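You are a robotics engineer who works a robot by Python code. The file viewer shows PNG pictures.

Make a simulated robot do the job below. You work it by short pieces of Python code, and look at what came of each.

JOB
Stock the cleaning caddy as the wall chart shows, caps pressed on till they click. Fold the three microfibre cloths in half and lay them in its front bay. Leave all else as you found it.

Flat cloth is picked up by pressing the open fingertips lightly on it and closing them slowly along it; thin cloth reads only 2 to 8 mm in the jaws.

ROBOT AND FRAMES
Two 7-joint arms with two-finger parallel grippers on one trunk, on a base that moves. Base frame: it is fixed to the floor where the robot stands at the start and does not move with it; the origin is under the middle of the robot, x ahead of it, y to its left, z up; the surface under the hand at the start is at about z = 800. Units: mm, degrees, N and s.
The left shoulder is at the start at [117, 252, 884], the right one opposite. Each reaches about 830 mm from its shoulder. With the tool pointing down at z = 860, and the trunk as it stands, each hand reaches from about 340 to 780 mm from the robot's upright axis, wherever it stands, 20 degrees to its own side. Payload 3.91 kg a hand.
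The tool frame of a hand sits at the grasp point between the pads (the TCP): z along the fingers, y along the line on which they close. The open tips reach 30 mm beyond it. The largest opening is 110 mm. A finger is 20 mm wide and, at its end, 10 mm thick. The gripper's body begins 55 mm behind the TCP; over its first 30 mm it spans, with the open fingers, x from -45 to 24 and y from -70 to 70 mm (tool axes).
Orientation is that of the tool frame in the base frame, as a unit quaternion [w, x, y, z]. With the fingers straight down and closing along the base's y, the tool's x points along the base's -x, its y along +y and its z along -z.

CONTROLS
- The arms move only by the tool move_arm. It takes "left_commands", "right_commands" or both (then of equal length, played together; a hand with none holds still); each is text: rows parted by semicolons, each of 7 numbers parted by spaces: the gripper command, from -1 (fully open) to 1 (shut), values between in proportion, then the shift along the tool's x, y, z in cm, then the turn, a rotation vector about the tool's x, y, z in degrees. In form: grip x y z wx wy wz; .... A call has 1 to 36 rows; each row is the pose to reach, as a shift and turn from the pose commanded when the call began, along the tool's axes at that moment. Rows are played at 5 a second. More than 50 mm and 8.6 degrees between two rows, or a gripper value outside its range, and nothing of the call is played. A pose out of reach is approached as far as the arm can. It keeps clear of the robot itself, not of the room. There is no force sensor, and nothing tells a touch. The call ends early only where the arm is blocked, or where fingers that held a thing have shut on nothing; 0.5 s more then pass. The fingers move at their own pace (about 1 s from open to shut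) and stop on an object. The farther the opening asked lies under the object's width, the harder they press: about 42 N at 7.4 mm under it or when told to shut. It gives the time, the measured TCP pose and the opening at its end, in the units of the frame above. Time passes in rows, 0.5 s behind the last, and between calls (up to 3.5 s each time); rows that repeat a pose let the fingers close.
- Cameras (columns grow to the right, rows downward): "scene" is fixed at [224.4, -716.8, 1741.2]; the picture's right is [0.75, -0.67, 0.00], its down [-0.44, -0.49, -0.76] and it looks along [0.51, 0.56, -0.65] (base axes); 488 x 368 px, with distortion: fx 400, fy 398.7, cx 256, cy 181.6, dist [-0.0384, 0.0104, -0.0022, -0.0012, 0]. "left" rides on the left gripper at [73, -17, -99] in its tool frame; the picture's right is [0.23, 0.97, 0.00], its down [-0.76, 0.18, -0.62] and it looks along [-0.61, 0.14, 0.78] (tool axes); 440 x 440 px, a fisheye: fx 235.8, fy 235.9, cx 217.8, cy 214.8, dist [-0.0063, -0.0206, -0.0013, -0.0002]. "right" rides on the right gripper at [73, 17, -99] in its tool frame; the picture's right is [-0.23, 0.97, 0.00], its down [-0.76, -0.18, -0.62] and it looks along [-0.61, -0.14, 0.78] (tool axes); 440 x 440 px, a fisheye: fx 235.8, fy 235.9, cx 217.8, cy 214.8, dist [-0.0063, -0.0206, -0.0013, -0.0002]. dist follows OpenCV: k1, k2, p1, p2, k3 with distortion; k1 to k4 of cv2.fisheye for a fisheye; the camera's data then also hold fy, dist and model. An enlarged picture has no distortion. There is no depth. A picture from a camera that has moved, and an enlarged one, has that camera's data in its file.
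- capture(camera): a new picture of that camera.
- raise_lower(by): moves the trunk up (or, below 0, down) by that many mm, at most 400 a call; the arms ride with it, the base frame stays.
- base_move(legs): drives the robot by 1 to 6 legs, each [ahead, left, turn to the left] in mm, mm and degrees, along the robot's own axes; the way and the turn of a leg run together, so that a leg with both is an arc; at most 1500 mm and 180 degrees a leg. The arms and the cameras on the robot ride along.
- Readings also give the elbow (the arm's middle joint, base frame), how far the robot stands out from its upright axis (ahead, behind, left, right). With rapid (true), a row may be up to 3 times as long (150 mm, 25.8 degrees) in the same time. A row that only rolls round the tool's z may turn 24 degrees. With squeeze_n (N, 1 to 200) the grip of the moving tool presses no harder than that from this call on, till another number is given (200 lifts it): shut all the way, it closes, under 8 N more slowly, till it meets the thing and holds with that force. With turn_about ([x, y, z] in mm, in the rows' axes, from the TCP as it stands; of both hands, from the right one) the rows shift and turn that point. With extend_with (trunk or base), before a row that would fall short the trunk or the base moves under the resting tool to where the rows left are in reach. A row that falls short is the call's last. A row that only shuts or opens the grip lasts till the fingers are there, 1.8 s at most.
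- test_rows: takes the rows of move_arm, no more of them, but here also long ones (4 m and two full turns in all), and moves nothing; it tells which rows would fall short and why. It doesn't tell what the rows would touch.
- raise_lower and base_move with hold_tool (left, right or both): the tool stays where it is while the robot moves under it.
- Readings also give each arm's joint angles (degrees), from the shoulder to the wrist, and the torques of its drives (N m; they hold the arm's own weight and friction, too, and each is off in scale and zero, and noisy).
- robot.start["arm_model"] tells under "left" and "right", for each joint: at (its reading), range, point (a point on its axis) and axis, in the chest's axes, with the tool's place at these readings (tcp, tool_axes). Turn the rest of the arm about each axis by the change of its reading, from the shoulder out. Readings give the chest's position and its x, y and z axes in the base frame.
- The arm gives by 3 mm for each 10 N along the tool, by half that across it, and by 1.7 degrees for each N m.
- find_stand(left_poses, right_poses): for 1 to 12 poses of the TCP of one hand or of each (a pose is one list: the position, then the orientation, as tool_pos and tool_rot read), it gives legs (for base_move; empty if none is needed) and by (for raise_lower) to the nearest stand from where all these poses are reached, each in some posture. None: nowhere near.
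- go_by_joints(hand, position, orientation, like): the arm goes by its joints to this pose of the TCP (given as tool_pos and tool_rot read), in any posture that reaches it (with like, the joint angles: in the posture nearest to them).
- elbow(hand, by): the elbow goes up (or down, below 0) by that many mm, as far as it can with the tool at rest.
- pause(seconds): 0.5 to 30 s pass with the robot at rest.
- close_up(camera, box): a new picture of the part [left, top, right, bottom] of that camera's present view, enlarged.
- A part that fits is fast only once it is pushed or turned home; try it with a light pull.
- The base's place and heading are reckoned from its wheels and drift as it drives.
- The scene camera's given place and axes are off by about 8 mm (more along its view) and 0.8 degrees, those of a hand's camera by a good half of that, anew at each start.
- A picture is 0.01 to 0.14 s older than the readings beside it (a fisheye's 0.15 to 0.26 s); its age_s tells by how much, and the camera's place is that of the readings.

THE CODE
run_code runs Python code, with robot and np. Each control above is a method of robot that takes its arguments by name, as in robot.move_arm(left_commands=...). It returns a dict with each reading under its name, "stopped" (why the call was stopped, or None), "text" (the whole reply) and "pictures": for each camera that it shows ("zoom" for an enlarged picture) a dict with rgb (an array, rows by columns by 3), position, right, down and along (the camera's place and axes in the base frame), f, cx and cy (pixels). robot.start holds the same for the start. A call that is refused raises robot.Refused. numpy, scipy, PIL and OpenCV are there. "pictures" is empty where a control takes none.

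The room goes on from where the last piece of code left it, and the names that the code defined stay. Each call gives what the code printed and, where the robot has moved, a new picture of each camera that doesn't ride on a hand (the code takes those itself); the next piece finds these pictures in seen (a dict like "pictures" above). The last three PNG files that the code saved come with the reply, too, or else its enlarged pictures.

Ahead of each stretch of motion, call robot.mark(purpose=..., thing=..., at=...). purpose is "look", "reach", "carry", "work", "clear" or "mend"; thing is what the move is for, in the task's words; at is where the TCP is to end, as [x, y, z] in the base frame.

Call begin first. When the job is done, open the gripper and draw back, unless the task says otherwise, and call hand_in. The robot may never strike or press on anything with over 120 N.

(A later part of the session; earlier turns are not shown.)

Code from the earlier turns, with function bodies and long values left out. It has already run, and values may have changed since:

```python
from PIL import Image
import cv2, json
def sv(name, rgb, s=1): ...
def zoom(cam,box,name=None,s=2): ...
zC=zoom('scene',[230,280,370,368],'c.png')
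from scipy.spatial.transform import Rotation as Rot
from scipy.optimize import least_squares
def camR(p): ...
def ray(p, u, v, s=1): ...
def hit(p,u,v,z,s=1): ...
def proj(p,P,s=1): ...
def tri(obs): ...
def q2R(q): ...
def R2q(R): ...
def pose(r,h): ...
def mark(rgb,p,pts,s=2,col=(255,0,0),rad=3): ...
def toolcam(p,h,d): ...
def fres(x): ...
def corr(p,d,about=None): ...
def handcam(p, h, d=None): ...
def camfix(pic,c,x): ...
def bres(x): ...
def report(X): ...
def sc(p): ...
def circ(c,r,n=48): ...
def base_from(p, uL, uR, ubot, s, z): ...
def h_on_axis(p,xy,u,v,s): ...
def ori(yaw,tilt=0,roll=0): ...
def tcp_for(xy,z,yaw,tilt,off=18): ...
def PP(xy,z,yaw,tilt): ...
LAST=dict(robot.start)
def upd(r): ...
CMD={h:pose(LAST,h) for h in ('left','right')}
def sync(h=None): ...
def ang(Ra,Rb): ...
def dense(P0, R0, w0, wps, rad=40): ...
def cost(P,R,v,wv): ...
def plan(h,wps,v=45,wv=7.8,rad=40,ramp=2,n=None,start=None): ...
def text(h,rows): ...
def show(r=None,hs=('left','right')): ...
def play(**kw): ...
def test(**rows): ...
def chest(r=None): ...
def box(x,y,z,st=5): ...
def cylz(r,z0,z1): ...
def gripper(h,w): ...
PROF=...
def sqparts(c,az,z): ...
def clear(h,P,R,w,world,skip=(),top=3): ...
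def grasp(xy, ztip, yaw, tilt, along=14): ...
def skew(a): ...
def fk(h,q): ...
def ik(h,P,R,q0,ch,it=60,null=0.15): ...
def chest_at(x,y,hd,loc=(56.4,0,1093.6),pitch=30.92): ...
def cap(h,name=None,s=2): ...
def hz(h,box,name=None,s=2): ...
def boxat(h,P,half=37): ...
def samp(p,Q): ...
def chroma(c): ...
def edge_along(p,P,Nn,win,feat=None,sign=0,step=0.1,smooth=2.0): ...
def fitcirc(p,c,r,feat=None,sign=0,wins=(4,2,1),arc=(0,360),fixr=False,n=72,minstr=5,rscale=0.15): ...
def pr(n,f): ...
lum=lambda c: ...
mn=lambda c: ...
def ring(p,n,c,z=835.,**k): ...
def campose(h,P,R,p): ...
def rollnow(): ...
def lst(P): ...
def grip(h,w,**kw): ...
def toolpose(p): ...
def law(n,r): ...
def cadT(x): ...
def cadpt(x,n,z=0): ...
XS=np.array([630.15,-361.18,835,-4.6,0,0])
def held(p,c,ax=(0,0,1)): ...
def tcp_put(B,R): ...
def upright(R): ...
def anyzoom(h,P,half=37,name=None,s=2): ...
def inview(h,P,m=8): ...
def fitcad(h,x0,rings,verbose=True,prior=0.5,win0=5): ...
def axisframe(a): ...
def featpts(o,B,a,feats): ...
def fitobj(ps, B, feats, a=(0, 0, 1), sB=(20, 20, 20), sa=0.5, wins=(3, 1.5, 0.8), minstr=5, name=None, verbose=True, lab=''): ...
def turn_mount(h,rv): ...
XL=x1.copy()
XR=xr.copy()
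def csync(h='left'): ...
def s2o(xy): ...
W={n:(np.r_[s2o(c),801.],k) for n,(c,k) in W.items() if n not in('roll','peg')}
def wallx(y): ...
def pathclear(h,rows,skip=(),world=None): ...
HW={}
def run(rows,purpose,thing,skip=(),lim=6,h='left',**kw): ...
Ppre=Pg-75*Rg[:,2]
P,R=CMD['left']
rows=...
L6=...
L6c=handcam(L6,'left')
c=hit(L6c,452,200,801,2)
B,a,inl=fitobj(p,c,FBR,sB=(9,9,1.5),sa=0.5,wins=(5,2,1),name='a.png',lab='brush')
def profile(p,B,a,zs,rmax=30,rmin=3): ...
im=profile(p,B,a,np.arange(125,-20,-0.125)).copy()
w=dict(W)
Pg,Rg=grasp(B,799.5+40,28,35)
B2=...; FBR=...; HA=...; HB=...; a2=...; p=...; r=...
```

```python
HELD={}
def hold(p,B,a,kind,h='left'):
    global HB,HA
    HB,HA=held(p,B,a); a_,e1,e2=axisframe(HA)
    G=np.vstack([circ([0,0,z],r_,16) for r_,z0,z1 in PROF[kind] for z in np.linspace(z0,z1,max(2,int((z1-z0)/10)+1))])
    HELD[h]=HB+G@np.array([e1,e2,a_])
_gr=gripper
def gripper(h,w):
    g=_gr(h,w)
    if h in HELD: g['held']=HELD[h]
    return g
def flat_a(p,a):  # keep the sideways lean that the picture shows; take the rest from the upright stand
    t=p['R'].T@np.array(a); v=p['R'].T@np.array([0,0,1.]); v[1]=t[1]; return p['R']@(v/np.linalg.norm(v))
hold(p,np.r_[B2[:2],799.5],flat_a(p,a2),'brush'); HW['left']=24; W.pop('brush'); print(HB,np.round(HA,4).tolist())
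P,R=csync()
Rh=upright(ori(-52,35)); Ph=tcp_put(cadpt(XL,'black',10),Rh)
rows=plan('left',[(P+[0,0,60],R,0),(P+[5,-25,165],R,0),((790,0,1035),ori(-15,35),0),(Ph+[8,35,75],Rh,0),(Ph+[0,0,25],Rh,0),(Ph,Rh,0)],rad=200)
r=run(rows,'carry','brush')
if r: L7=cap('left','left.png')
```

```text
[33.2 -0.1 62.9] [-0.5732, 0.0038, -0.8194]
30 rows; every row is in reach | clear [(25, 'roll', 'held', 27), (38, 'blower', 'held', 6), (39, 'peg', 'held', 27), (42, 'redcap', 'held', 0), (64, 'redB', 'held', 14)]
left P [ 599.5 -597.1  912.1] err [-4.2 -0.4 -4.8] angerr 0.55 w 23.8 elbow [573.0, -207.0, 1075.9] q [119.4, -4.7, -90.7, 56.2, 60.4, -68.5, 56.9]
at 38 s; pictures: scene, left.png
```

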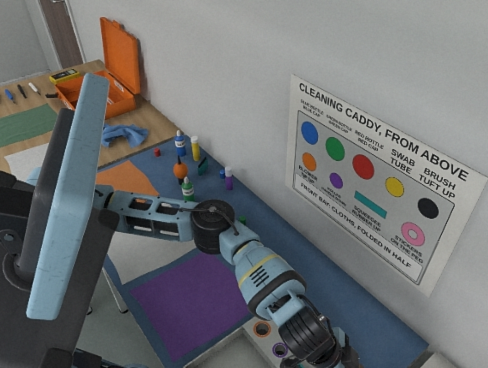

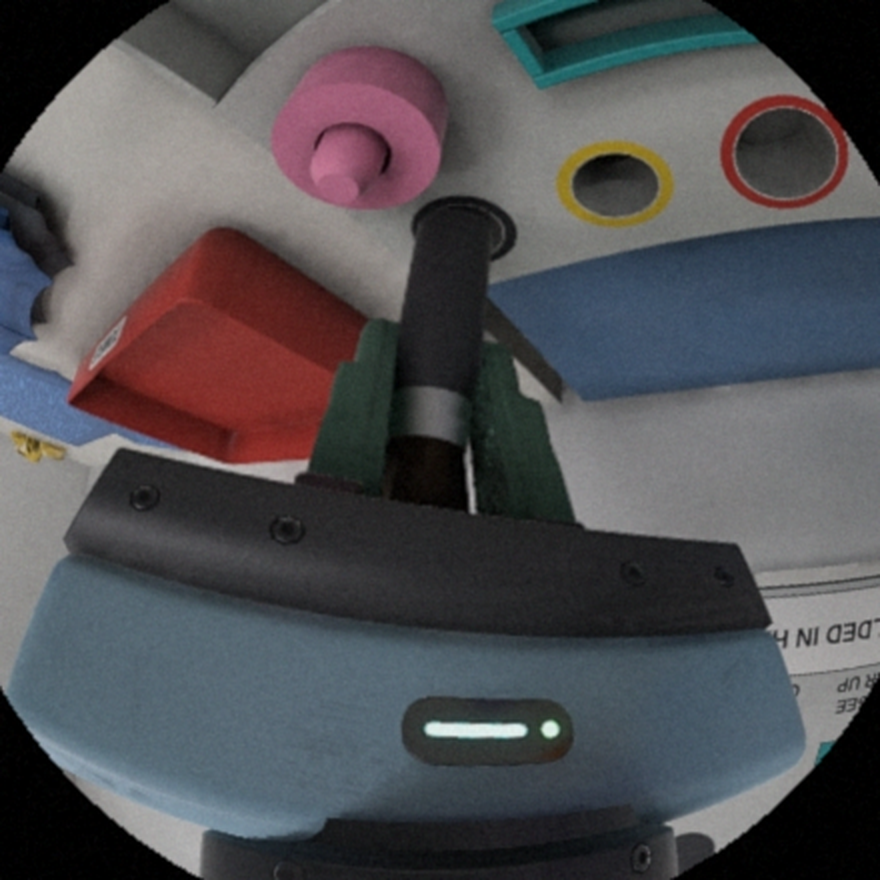

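```python
PAIRS={'left':[(P.copy(),R.copy(),P.copy(),R.copy())],'right':[]}
def learn(h='left',verbose=True):
    p=handcam(cap(h),h); PAIRS[h].append((CMD[h][0].copy(),CMD[h][1].copy(),p['P'],p['R'])); c=CMD[h][0].copy()
    def res(x):
        dR=Rot.from_rotvec(x[3:]).as_matrix(); out=[]
        for a,A,b,Bm in PAIRS[h]:
            out+=list((c+dR@(a-c)+x[:3]-b)/0.6)+list(np.degrees(Rot.from_matrix(dR@A@Bm.T).as_rotvec())/0.25)
        return out
    x=least_squares(res,np.zeros(6),x_scale=[1,1,1,.002,.002,.002]).x; dR=Rot.from_rotvec(x[3:]).as_matrix()
    PAIRS[h][:]=[(c+dR@(a-c)+x[:3],dR@A,b,Bm) for a,A,b,Bm in PAIRS[h]]
    CMD[h]=(PAIRS[h][-1][0].copy(),PAIRS[h][-1][1].copy())
    if verbose: print('learn',x[:3],np.round(np.degrees(x[3:]),2).tolist(),'left-over',p['P']-CMD[h][0],np.round(np.degrees(Rot.from_matrix(p['R']@CMD[h][1].T).as_rotvec()),2).tolist())
    return p
pm=learn()
x1=fitcad('left',XL,['yellow','red','green','purple'])
p=anyzoom('left',cadpt(x1,'black',14),50,'c.png')
fb=fitcirc(p,cadpt(x1,'black'),19.03,feat=mn,sign=1,wins=(3,1.5,0.8),fixr=True,minstr=25); pr('black',fb); print(cadpt(x1,'black'))
Bh=p['P']+p['R']@HB; ah=p['R']@HA; print('by hand pose',Bh,np.degrees(ah[:2]))
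Bs,as_,_=fitobj(p,Bh,[('s',13,12,34),('c',13,1,-50,50)],a=ah,sB=(3,3,0.3),sa=0.5,wins=(1.5,0.8),name='a.png',lab='brush')
xr=fitcad('right',XR,['yellow','red','green','purple','orange'],verbose=False); print(xr)
pz=anyzoom('right',cadpt(xr,'black',20),37)
Br,ar,_=fitobj(pz,cadpt(xr,'black',5)+(Bh-cadpt(x1,'black'))*[1,1,0],[('s',13,10,30)],sB=(3,3,0.3),sa=0.5,name='b.png',lab='brush R')
print('left says',Bs-cadpt(x1,'black'),'right says',Br-cadpt(xr,'black'))
```

```text
learn [-3.7 -0.1 -4.6] [0.27, -0.01, -0.2] left-over [-0.2 -0.4 -0. ] [0.2, 0.02, 0.27]
  yellow 616.84 -547.65 836.43 r 19.25 n 96 rms 0.03
  red 622.46 -487.33 836.50 r 24.26 n 96 rms 0.06
left caddy [632.74, -368.14, 837.59, -5.42, -0.04, 0.08] rms 0.05 ['yellow', 'red']
black 610.34 -603.96 837.74 r 19.03 n 52 rms 0.04
[ 610.4 -604.1  837.7]
by hand pose [ 605.3 -603.4  841.7] [ 0.  -0.5]
brush B 605.12 -603.42 841.62 tilt 0.00 -0.52 | 31/36:-0.03 14/20:+0.02
[ 638.6 -364.   837.7   -5.1    0.1   -0.1]
brush R B 614.38 -599.04 842.23 tilt 0.02 -0.07 | 28/32:-0.04
left says [-5.2  0.7  3.9] right says [-3.1  1.   5. ]
at 38 s; pictures: c.png, a.png, b.png
```

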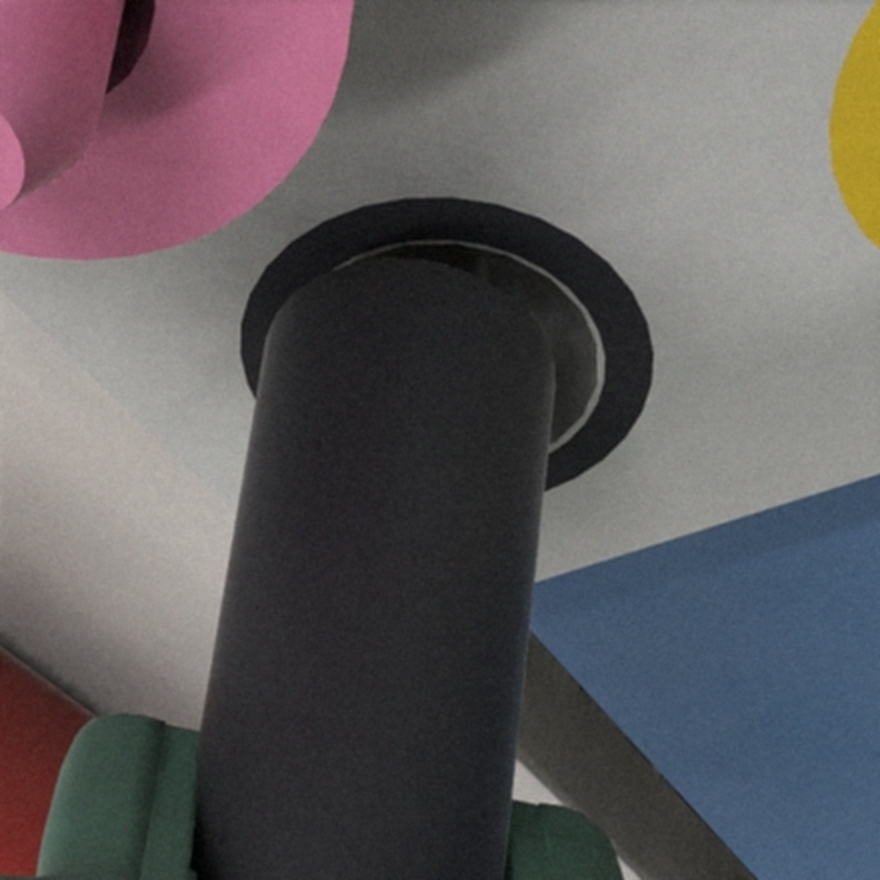

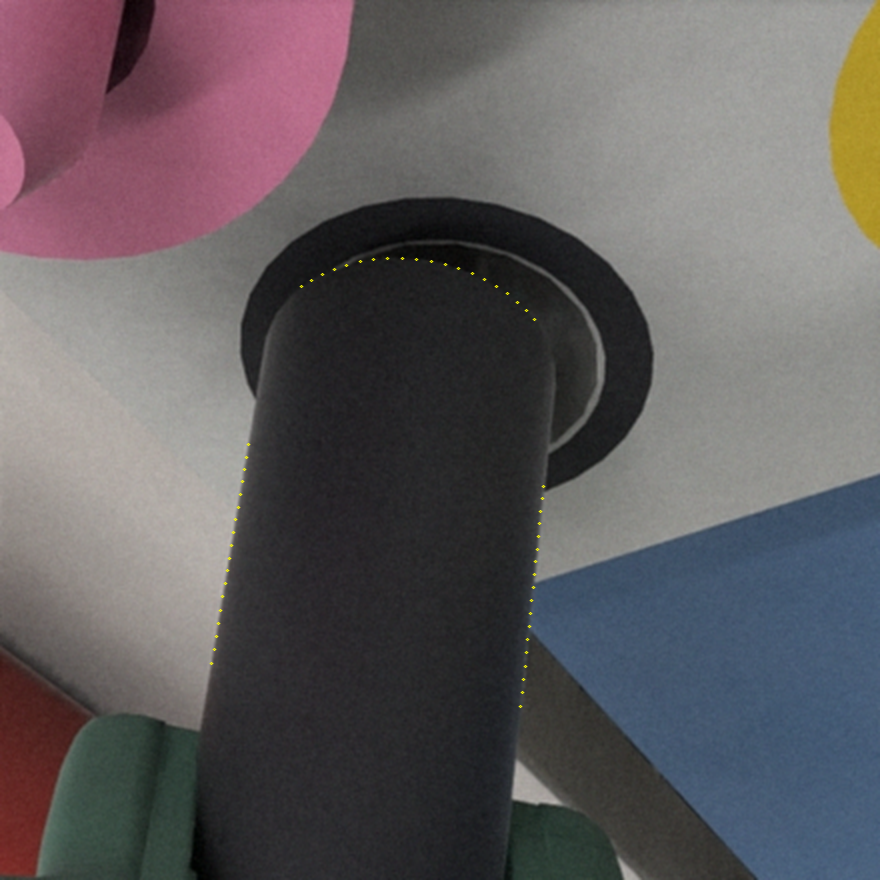

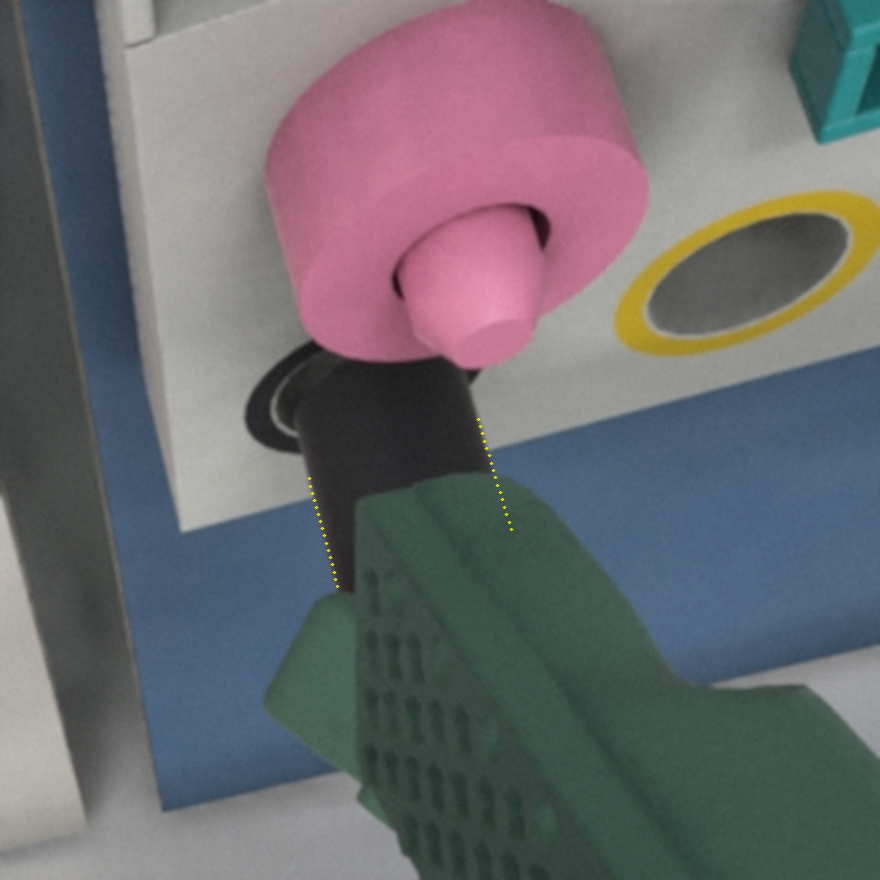

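```python
C=sc(zC); best=[]
for n in ('red','green','blue'):
    c=cadpt(XS,n); 
    sco=[]
    for dz in np.arange(20,40,0.5):
        P_,M_,_=featpts(C['position'],c-[0,0,dz],[0,0,1],[('c',19,0,140,220)]); a_,_=samp(C,P_+0.6*M_); b_,_=samp(C,P_-0.6*M_); sco.append(np.abs(a_-b_).mean())
    best.append(20+0.5*int(np.argmax(sco)))
print('hole depth',best)
DEPTH=float(np.median(best)); XL=x1.copy()
def insert(B,a,T,thing,depth=None,first=7,turn=1.0,gap=0.6):
    # B, a: foot and axis of the held thing as seen; T: centre of the hole's mouth as seen
    depth=depth or DEPTH; P,R=CMD['left']
    ax=np.cross(a,[0,0,1]); dR=Rot.from_rotvec(ax*turn).as_matrix(); R1=dR@R; P1=B+dR@(P-B)
    d=np.array(T)-B; Pa=P1+[d[0],d[1],min(0,d[2]+3)]; Pb=P1+d-[0,0,first]; Pc=P1+d-[0,0,depth-gap]
    robot.mark(purpose='carry',thing=thing,at=lst(Pc))
    n1=max(2,int(np.ceil(np.linalg.norm(Pa-P)/6)))
    rows=plan('left',[(Pa,R1,0)],n=n1+1,ramp=1)+[(Pa+(Pb-Pa)*f,R1,0) for f in (0.3,0.65,1.0)]
    r=play(left=rows); p=handcam(cap('left'),'left'); e=p['P']-Pb; t=ang(p['R'],R1)
    print('entry err',e,'%.2f'%t,LAST['left_joint torques'])
    return Pc,R1,e,t
def finish(Pc,R1):
    r=play(left=plan('left',[(Pc,R1,0)],v=10,ramp=1)); print(LAST['left_joint torques']); return r
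print(LAST['left_joint torques'])
Pc,R1,e,t=insert(Bs+[0,0.15,0],[0,-0.005,1],fb['c'],'brush')
p=anyzoom('left',cadpt(x1,'black',14),50,'a.png')
Bs2,_,inl=fitobj(p,p['P']+p['R']@HB,[('s',13,18,34),('c',11.5,64,-60,60)],a=p['R']@HA,sB=(3,3,3),sa=0.5,wins=(1.5,0.8),lab='brush')
print('slip',Bs2-(p['P']+p['R']@HB))
if e[2]<2 and t<1.2:
    finish(Pc,R1); p=anyzoom('left',cadpt(x1,'black',14),60,'b.png')
```

```text
hole depth [29.5, 29.5, 29.5]
[22.89, -0.73, 8.16, 0.01, -0.49, 0.46, -0.05]
left P [ 605.  -596.8  901.1] err [-0.2  0.3 -0.3] angerr 0.29 w 23.8 elbow [575.2, -205.0, 1068.2] q [118.2, -4.1, -90.9, 56.1, 59.2, -66.9, 57.1]
entry err [-0.2 -0.  -0.3] 0.32 [23.36, -0.23, 7.95, 0.49, -0.59, 0.51, 0.02]
brush B 610.72 -604.62 830.62 tilt -0.08 0.15 | 26/26:+0.00 0/24:+9.00
slip [ 0.1 -0.3  0. ]
left P [ 604.8 -597.5  879.3] err [-0.4 -0.4 -0.2] angerr 0.29 w 23.8 elbow [573.0, -206.1, 1055.8] q [116.1, -4.4, -91.5, 55.3, 57.5, -65.3, 57.7]
[22.86, -1.17, 7.97, 0.08, -0.63, 0.53, -0.06]
at 41 s; pictures: scene, a.png, b.png
```

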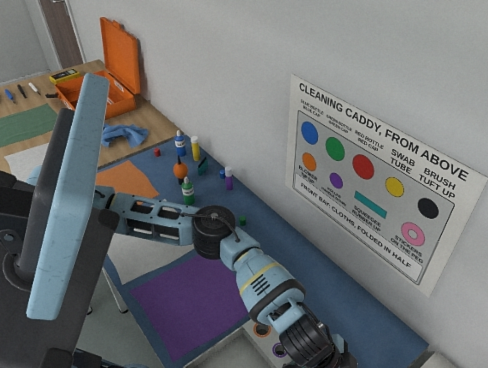

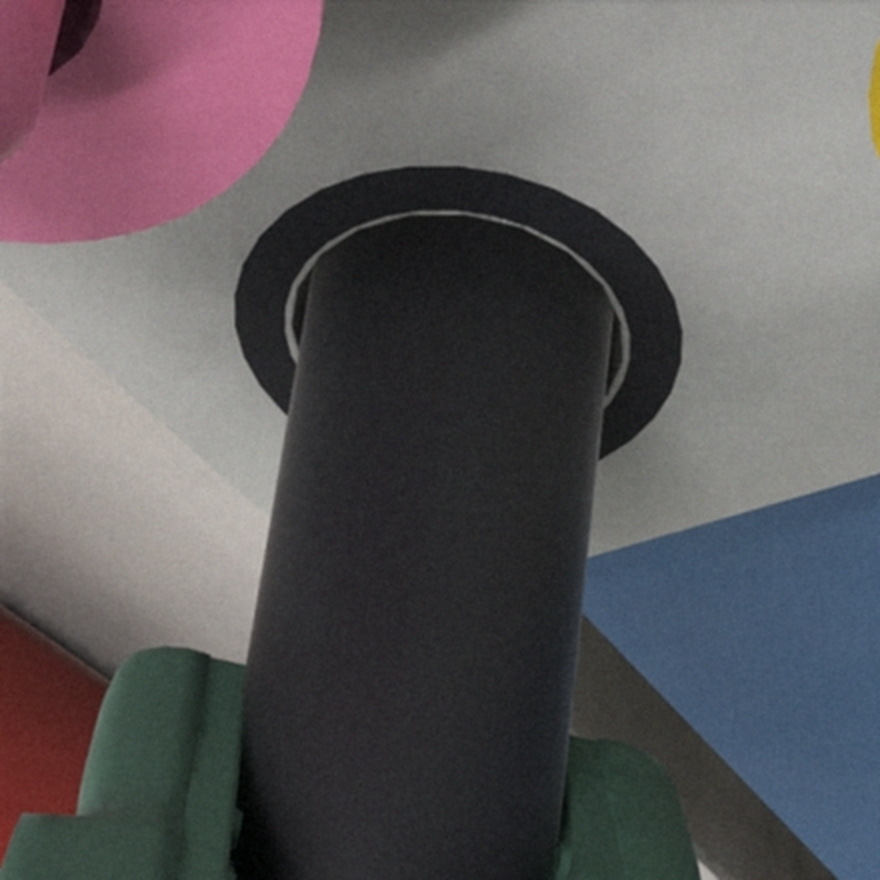

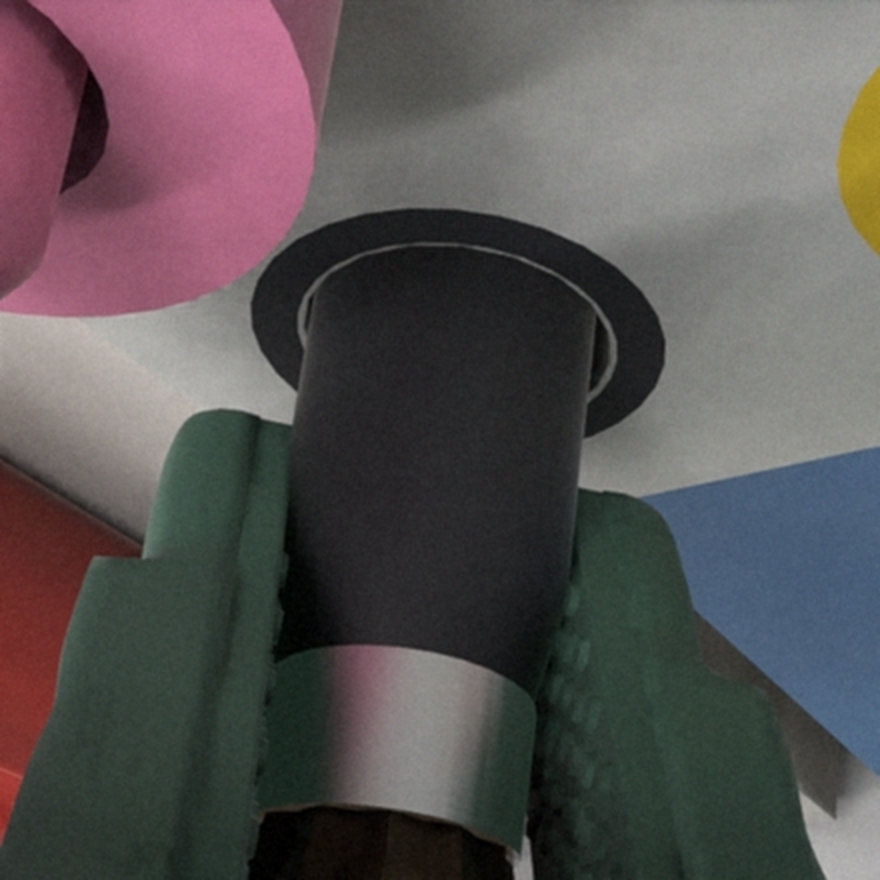

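```python
def release(w,thing,name,B,kind):
    P,R=CMD['left']; robot.mark(purpose='clear',thing=thing,at=lst(P-50*R[:,2]))
    r=grip('left',w); HELD.pop('left',None); HW['left']=0
    if name: W[name]=(np.array(B,float),kind)
    return CMD['left']
for n in list(W):
    if W[n][0][1]>100: W[n]=(W[n][0]+[1.3,2.5,-1.5],W[n][1])
learn()
P,R=release(41,'brush','brush',cadpt(XL,'black',-30),'brush')
Pg,Rg=grasp(W['swab'][0],839.5,2,32); Ppre=Pg-75*Rg[:,2]
rows=plan('left',[(P-45*R[:,2]+[0,0,12],R,41),(P-60*R[:,2]+[10,50,75],R,48),((765,-20,1005),ori(-22,28),48),(Ppre+[-15,-35,55],ori(0,32),48),(Ppre,Rg,48)],rad=200)
r=run(rows,'reach','swab tube',skip=['brush'])
if r:
    learn(); L8=cap('left','left.png')
    p=anyzoom('left',W['swab'][0]+[0,0,45],62)
    FSW=[('c',13,1,-50,50),('s',13,4,70)]
    B,a,inl=fitobj(p,W['swab'][0],FSW,sB=(9,9,1.5),sa=0.5,wins=(6,3,1),name='a.png',lab='swab'); print(W['swab'][0])
    def prof_img(p,B,a,name):
        im=profile(p,B,a,np.arange(125,-20,-0.125)).copy()
        for z in range(0,125,10): cv2.line(im,(0,int((125-z)*8)),(40,int((125-z)*8)),(255,255,0),1); cv2.putText(im,str(z),(2,int((125-z)*8)-3),0,0.5,(255,255,0))
        Image.fromarray(im).save(name)
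    prof_img(p,B,a,'c.png')
```

```text
learn [-0.2 -0.1 -0. ] [-0.0, -0.01, -0.01] left-over [-0.3 -0.3 -0.1] [-0.23, -0.0, 0.26]
left P [ 604.7 -597.5  879.1] err [-0.2 -0.3 -0.4] angerr 0.30 w 40.8 elbow [573.0, -206.1, 1055.8] q [116.1, -4.5, -91.5, 55.3, 57.5, -65.3, 57.6]
27 rows; every row is in reach | clear [(16, 'roll', 'fing', 0), (18, 'peg', 'fing', 0), (25, 'swab', 'fing', 26), (27, 'blueB', 'fing', 26), (28, 'brush', 'body', 0)]
left P [844.1 320.8 934.3] err [-0.4 -0.2  0.5] angerr 0.06 w 48.8 elbow [443.9, 380.0, 1052.0] q [132.0, 124.6, -91.6, 100.1, 74.1, -68.4, 20.7]
learn [-0.1  0.   0.2] [0.0, -0.04, 0.0] left-over [-0.   0.   0.2] [-0.05, -0.06, 0.05]
swab B 891.28 320.14 799.59 tilt 0.06 0.31 | 20/20:-0.00 89/110:+0.01
[892.7 322.7 799.5]
at 47 s; pictures: scene, left.png, a.png, c.png
```

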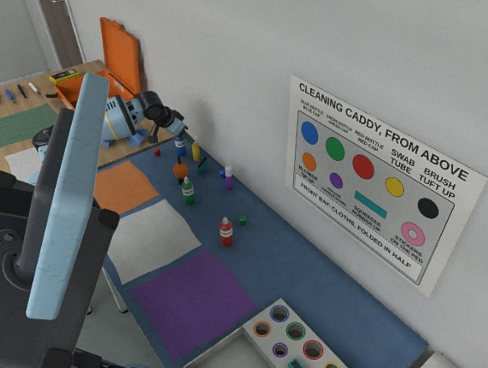

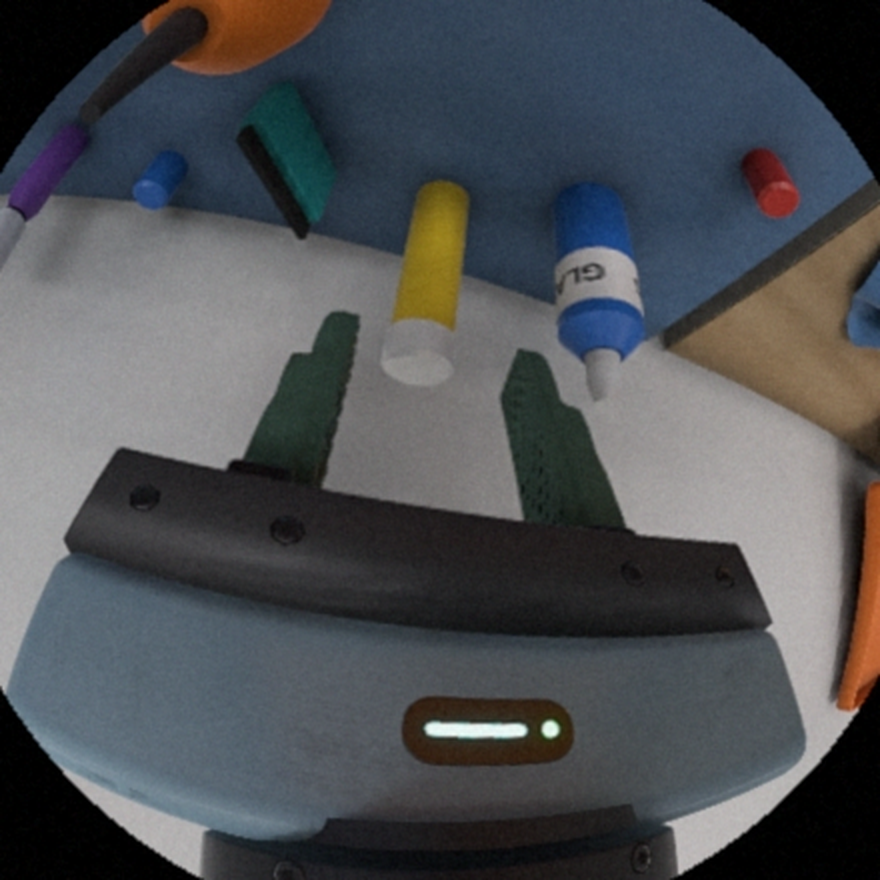

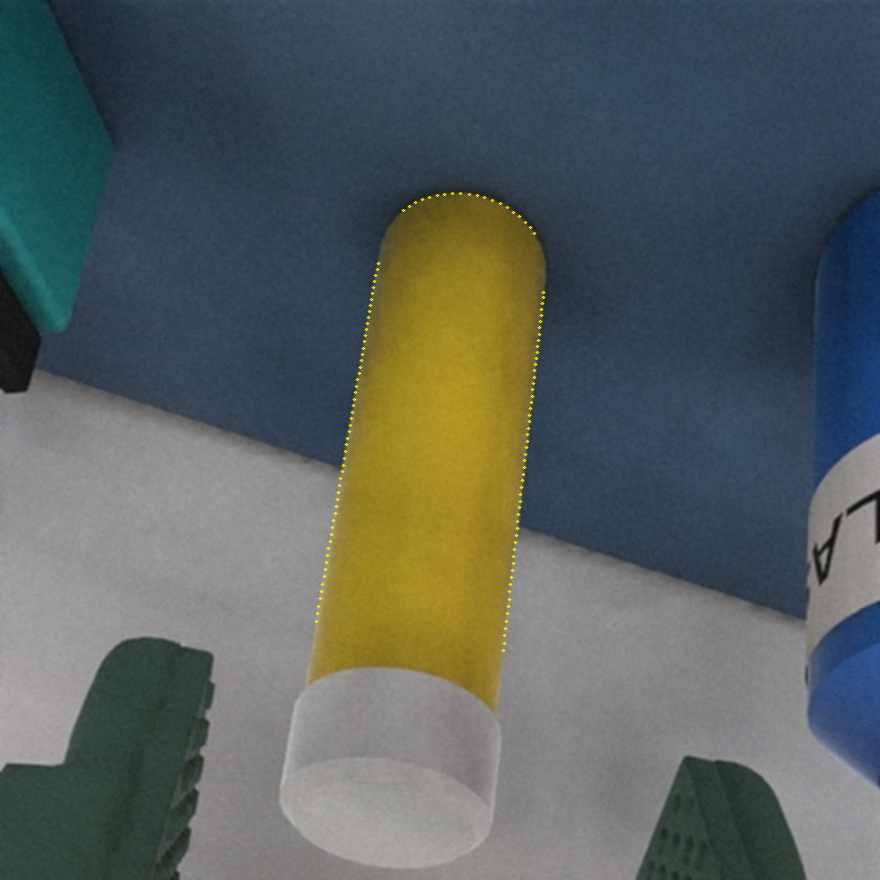

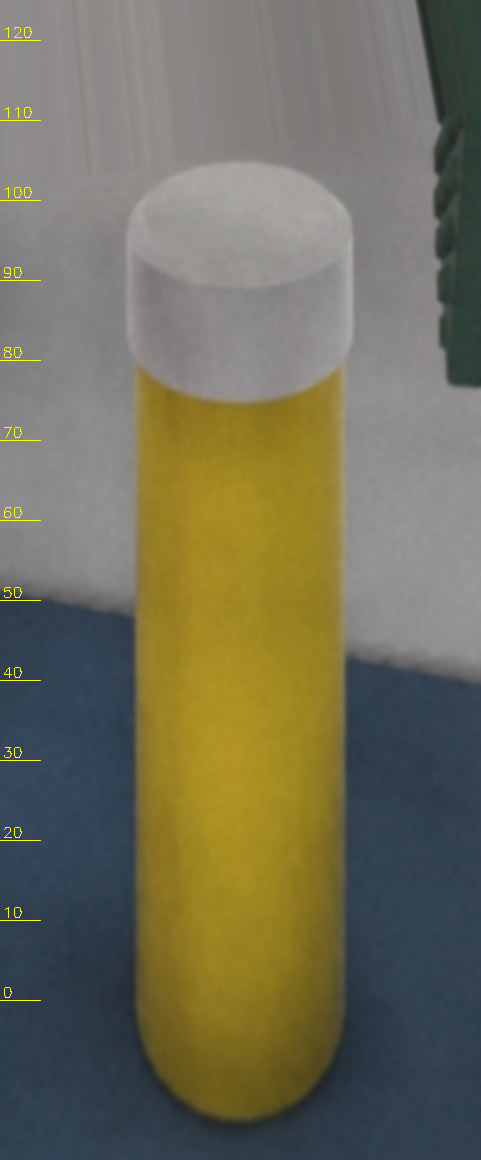

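```python
W['swab']=(B.copy(),'swab'); Bsw=B.copy()
FBO=[('c',18,1,-50,50),('s',18,4,40)]
p=anyzoom('left',W['blueB'][0]+[0,0,55],62)
Bb,a,inl=fitobj(p,W['blueB'][0],FBO,sB=(9,9,1),sa=0.3,wins=(6,3,1),lab='blueB'); print(W['blueB'][0]); prof_img(p,Bb,[0,0,1],'c.png')
if inl>0.6: W['blueB']=(Bb,'bottle')
for n in ('redcap','bluecap'):
    p=anyzoom('left',W[n][0]+[0,0,12],37)
    Bc,a,inl=fitobj(p,W[n][0],[('c',10.5,0,-50,50),('s',10.5,2,22)],sB=(9,9,0.7),sa=0.3,wins=(6,3,1),lab=n); print(W[n][0])
    if inl>0.6: W[n]=(Bc,'cap')
psq=anyzoom('left',W['sq2'][0]+[0,0,22],48,'b.png')
Pg,Rg=grasp(Bsw,Bsw[2]+38.5,2,32)
r=run(plan('left',[(Pg,Rg,42)],v=25),'reach','swab tube',skip=['swab'])
if r:
    p=anyzoom('left',Bsw+[0,0,40],75)
    B1,a1,inl=fitobj(p,Bsw,[('c',13,1,-50,50),('s',13,4,36)],sB=(9,9,1.5),sa=0.5,wins=(4,2,1),lab='swab')
    d=p['R'].T@(B1+[0,0,55]-p['P']); print('in tool',d,inl)
    if inl>0.6 and abs(d[1])<3:
        r=grip('left',0)
        p=anyzoom('left',Bsw+[0,0,40],75)
        FSW=[('c',13,1,-50,50),('s',13,4,33),('c',14,83,-50,50)]
        B2,a2,inl=fitobj(p,B1,FSW,sB=(9,9,1.5),sa=0.5,wins=(3,2,1),name='a.png',lab='swab')
```

```text
blueB B 868.47 388.30 799.68 tilt -0.09 0.15 | 19/20:-0.00 48/60:+0.00
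[868.9 389.7 799.5]
redcap B 797.05 446.67 799.72 tilt -0.00 0.00 | 20/20:-0.01 9/32:+0.42
[799.2 447.  799.5]
bluecap B 895.44 172.47 799.56 tilt 0.03 0.05 | 15/20:+0.01 16/32:+0.04
[895.5 173.2 799.5]
6 rows; every row is in reach | clear [(13, 'blueB', 'fing', 2), (19, 'blower', 'cam', 5), (21, 'sq4', 'fing', 5), (34, 'sq3', 'fing', 2)]
left P [882.8 320.2 868.5] err [-0.   0.4 -0.3] angerr 0.06 w 42.8 elbow [478.0, 368.9, 1047.0] q [133.8, 118.6, -104.2, 90.8, 72.9, -57.0, 20.9]
swab B 891.64 320.96 800.35 tilt -0.04 0.25 | 20/20:-0.01 52/52:+0.01
in tool [-0.1  0.4 15.7] 1.0
left P [882.7 320.2 868.6] err [-0.1  0.4 -0.2] angerr 0.06 w 24.2 elbow [478.0, 368.9, 1047.0] q [133.8, 118.6, -104.2, 90.9, 72.9, -57.0, 20.9]
swab B 890.38 320.44 801.54 tilt 0.61 0.04 | 20/20:+0.04 48/48:-0.10 17/20:-0.06
at 49 s; pictures: scene, c.png, b.png, a.png
```

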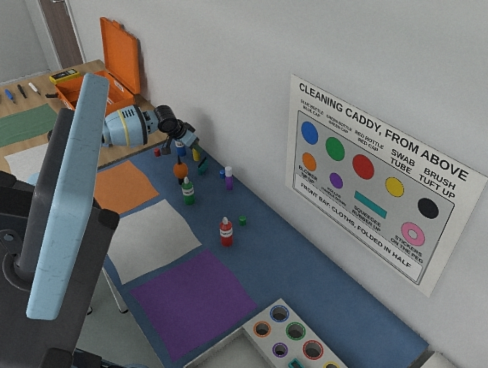

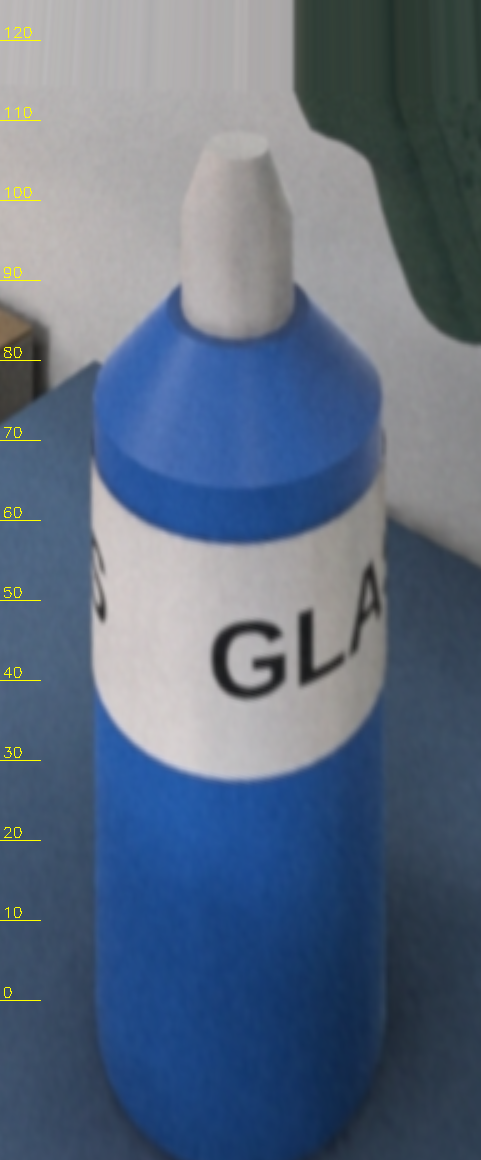

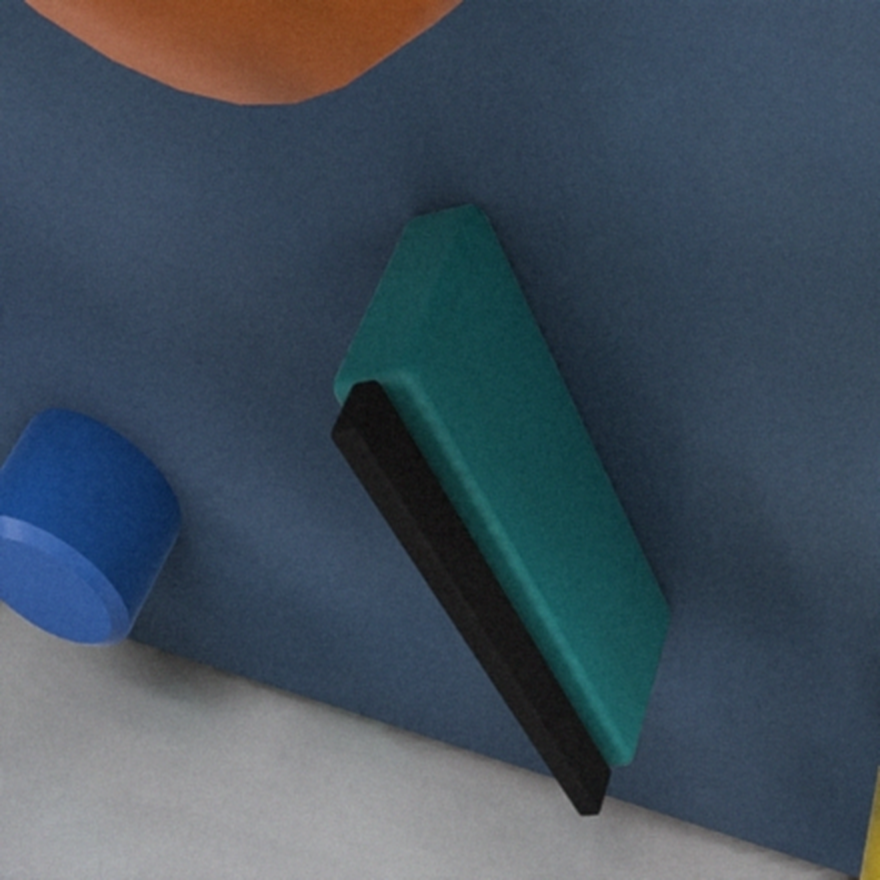

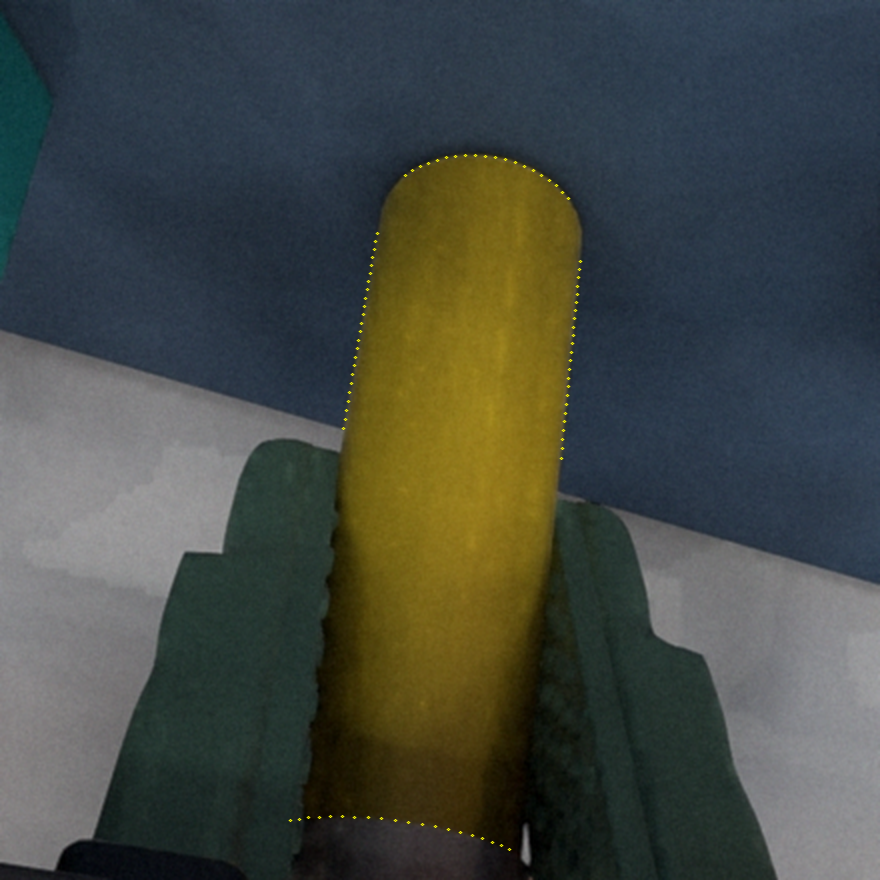

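```python
FSW=[('c',13,1,-50,50),('s',13,4,33)]
B2,a2,inl=fitobj(p,B1,FSW,sB=(9,9,1.0),sa=0.5,wins=(2,1),lab='swab')
PROF['swab']=[(13,0,83),(14.2,83,98)]
hold(p,B2,flat_a(p,a2),'swab'); HW['left']=24; W.pop('swab')
P,R=CMD['left']
Rh=upright(ori(-62,32)); Ph=tcp_put(cadpt(XL,'yellow',7),Rh)
rows=plan('left',[(P+[-3,0,70],R,0),(P+[-25,-25,150],R,0),((800,0,1025),ori(-25,32),0),(Ph+[8,35,70],Rh,0),(Ph+[0,0,25],Rh,0),(Ph,Rh,0)],rad=200)
r=run(rows,'carry','swab tube')
def aim(n,feats,rings,fS=None,names=('a.png','b.png'),zc=14,second='right'):
    global XL,XR
    learn()
    x1=fitcad('left',XL,rings); XL=x1.copy()
    p=anyzoom('left',cadpt(x1,n,zc),55)
    Bh=p['P']+p['R']@HB; ah=p['R']@HA; print('by hand pose',Bh,np.degrees(ah[:2]))
    Bs,as_,inl=fitobj(p,Bh,feats,a=ah,sB=(1,1,0.5),sa=0.5,wins=(1.5,0.8),name=names[0],lab='held')
    T=cadpt(x1,n); print('left says',Bs-T)
    if fS:
        xs=fitcad(second,XR if second=='right' else XS,['yellow','red','green','purple','orange','blue'],verbose=False); print(xs)
        pz=anyzoom(second,cadpt(xs,n,20),37)
        Br,ar,_=fitobj(pz,cadpt(xs,n)+(Bs-T),fS,sB=(2,2,0.5),sa=0.5,wins=(2,1),name=names[1],lab='held 2')
        v=(Br-pz['position'])[:2]; u=np.array([-v[1],v[0]])/np.linalg.norm(v)
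        print(second,'says',Br-cadpt(xs,n),'across its view',np.round(u,2).tolist(),'%.2f'%(u@(Br-cadpt(xs,n))[:2]),'left %.2f'%(u@(Bs-T)[:2]))
    return Bs,as_,T
if r:
    L9=cap('left','left.png')
    Bs,as_,T=aim('yellow',FSW,['yellow','red','green','purple'],[('s',13,4,28),('c',13,1,-50,50)])
```

```text
swab B 891.54 320.64 800.35 tilt 0.02 -0.04 | 20/20:-0.00 48/48:+0.00
27 rows; every row is in reach | clear [(17, 'brush', 'fing', 24), (23, 'blueB', 'fing', 0), (26, 'blower', 'cam', 0), (34, 'sq4', 'fing', 0), (36, 'wall', 'fing', 1)]
left P [ 611.7 -539.9  912.5] err [-0.1  0.  -0.4] angerr 0.34 w 24.2 elbow [631.0, -148.8, 1077.8] q [119.9, 9.5, -90.4, 75.3, 64.7, -67.6, 51.5]
learn [-0.   0.  -0.1] [0.0, -0.02, 0.0] left-over [-0.2  0.1 -0.4] [-0.21, -0.02, 0.32]
  yellow 616.10 -548.08 837.70 r 19.21 n 71 rms 0.04
  red 621.81 -488.00 837.67 r 24.24 n 96 rms 0.03
  green 627.53 -427.81 837.63 r 24.27 n 96 rms 0.03
left caddy [632.42, -368.23, 838.72, -5.36, 0.07, -0.12] rms 0.05 ['yellow', 'red', 'green']
by hand pose [ 615.7 -547.4  844.2] [-0.   0.2]
held B 615.64 -547.50 844.20 tilt -0.01 0.22 | 20/20:+0.00 41/48:-0.00
left says [ 0.  -0.1  5.7]
[ 638.6 -364.1  838.1   -5.1    0.1   -0.1]
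held 2 B 623.01 -542.98 843.48 tilt -0.01 0.12 | 28/40:-0.00 18/20:+0.02
right says [0.4 0.4 5.8] across its view [-0.23, 0.97] 0.31 left -0.06
at 55 s; pictures: scene, left.png, a.png, b.png
```

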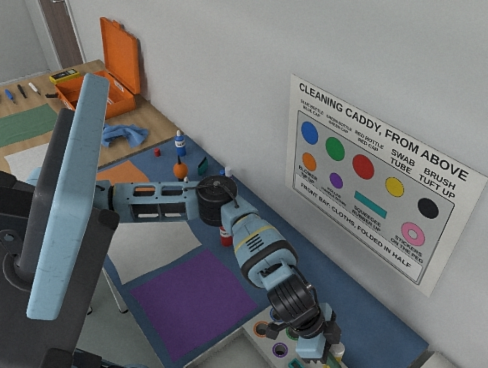

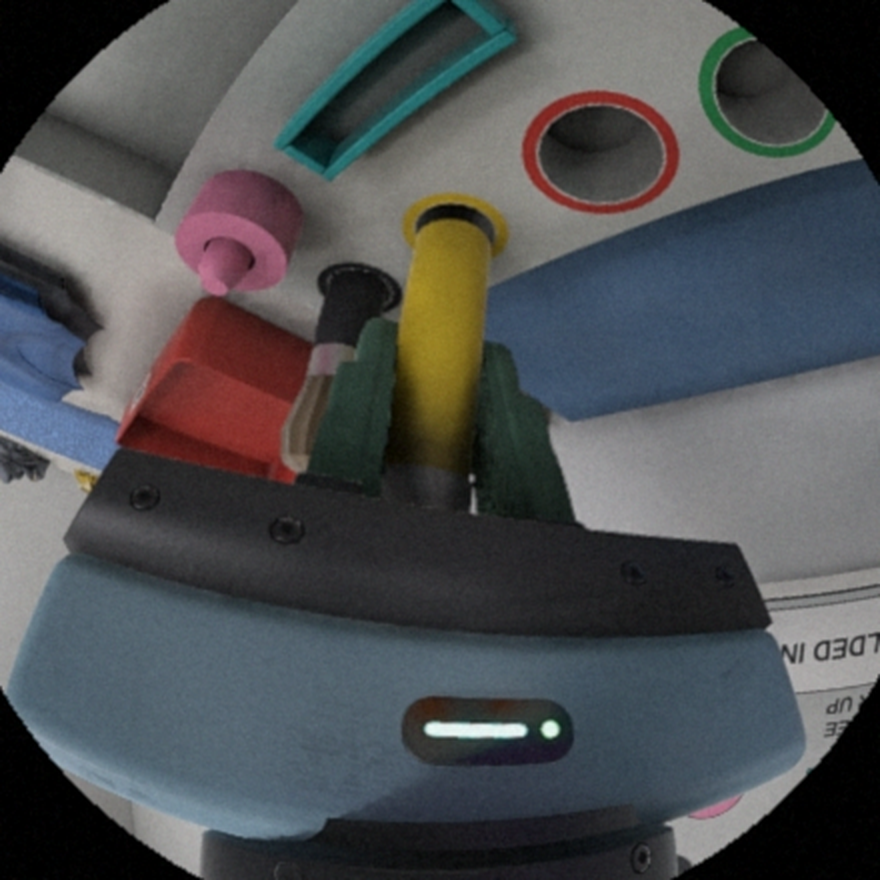

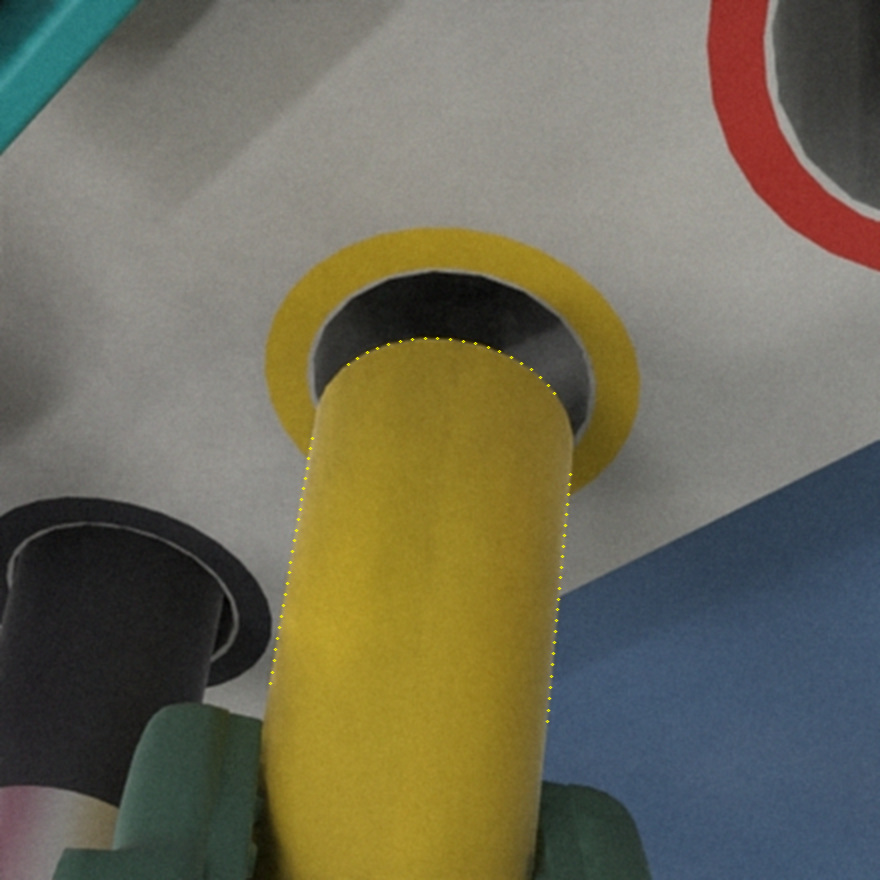

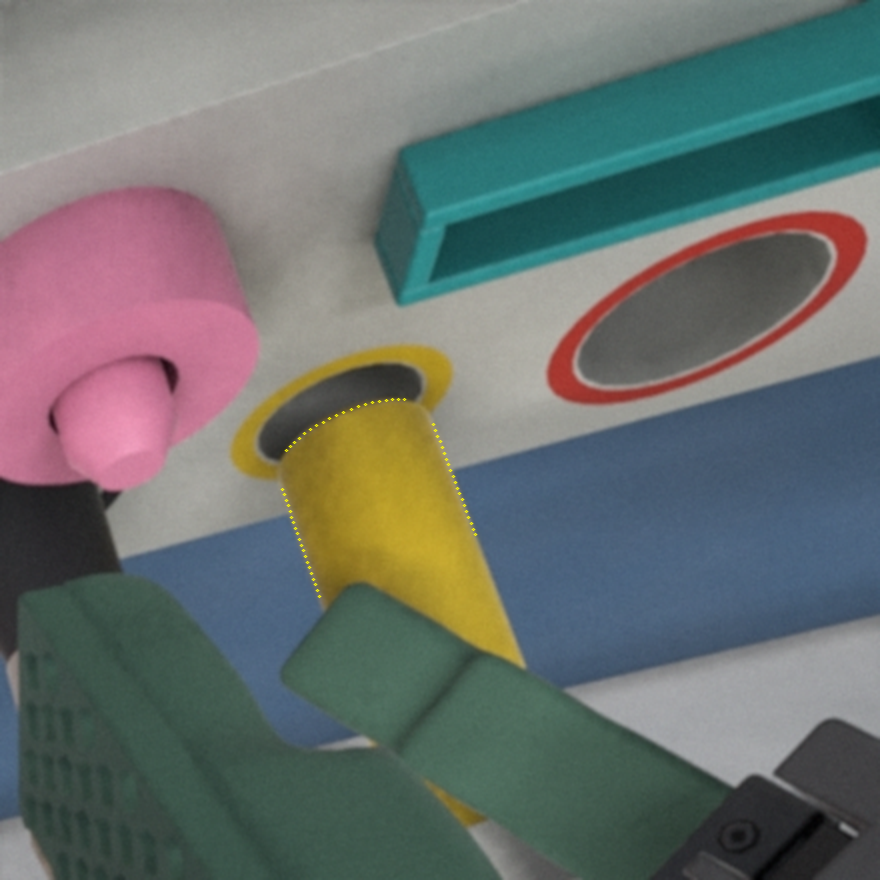

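```python
slotL=hz('left',[130,0,270,100],'c.png',3); XLslot=XL.copy()
xr=fitcad('right',XR,['yellow','red','green','purple','orange'],verbose=False); XR=xr.copy()
slotR=anyzoom('right',cadpt(XR,'slot',8),33,'b.png',3)
DEPTH=30
Pc,R1,e,t=insert(Bs+[0,0.2,0],as_,T,'swab tube',turn=0.5)
if e[2]<2 and t<1.2:
    finish(Pc,R1); p=anyzoom('left',cadpt(XL,'yellow',14),60,'a.png')
```

```text
left P [ 612.  -539.9  900. ] err [ 0.3  0.3 -0.1] angerr 0.37 w 24.2 elbow [631.0, -148.9, 1071.1] q [118.6, 9.5, -90.8, 75.1, 63.5, -66.7, 51.8]
entry err [-0.1  0.3 -0.1] 0.45 [22.65, 0.05, 9.5, 0.09, -0.53, 0.56, 0.01]
left P [ 612.  -539.8  876.7] err [ 0.3  0.4 -1. ] angerr 0.32 w 24.2 elbow [630.0, -148.9, 1057.1] q [116.4, 9.3, -91.6, 74.6, 61.5, -65.1, 52.4]
[22.61, -0.47, 9.58, 0.41, -0.5, 0.54, 0.02]
at 58 s; pictures: scene, c.png, b.png, a.png
```

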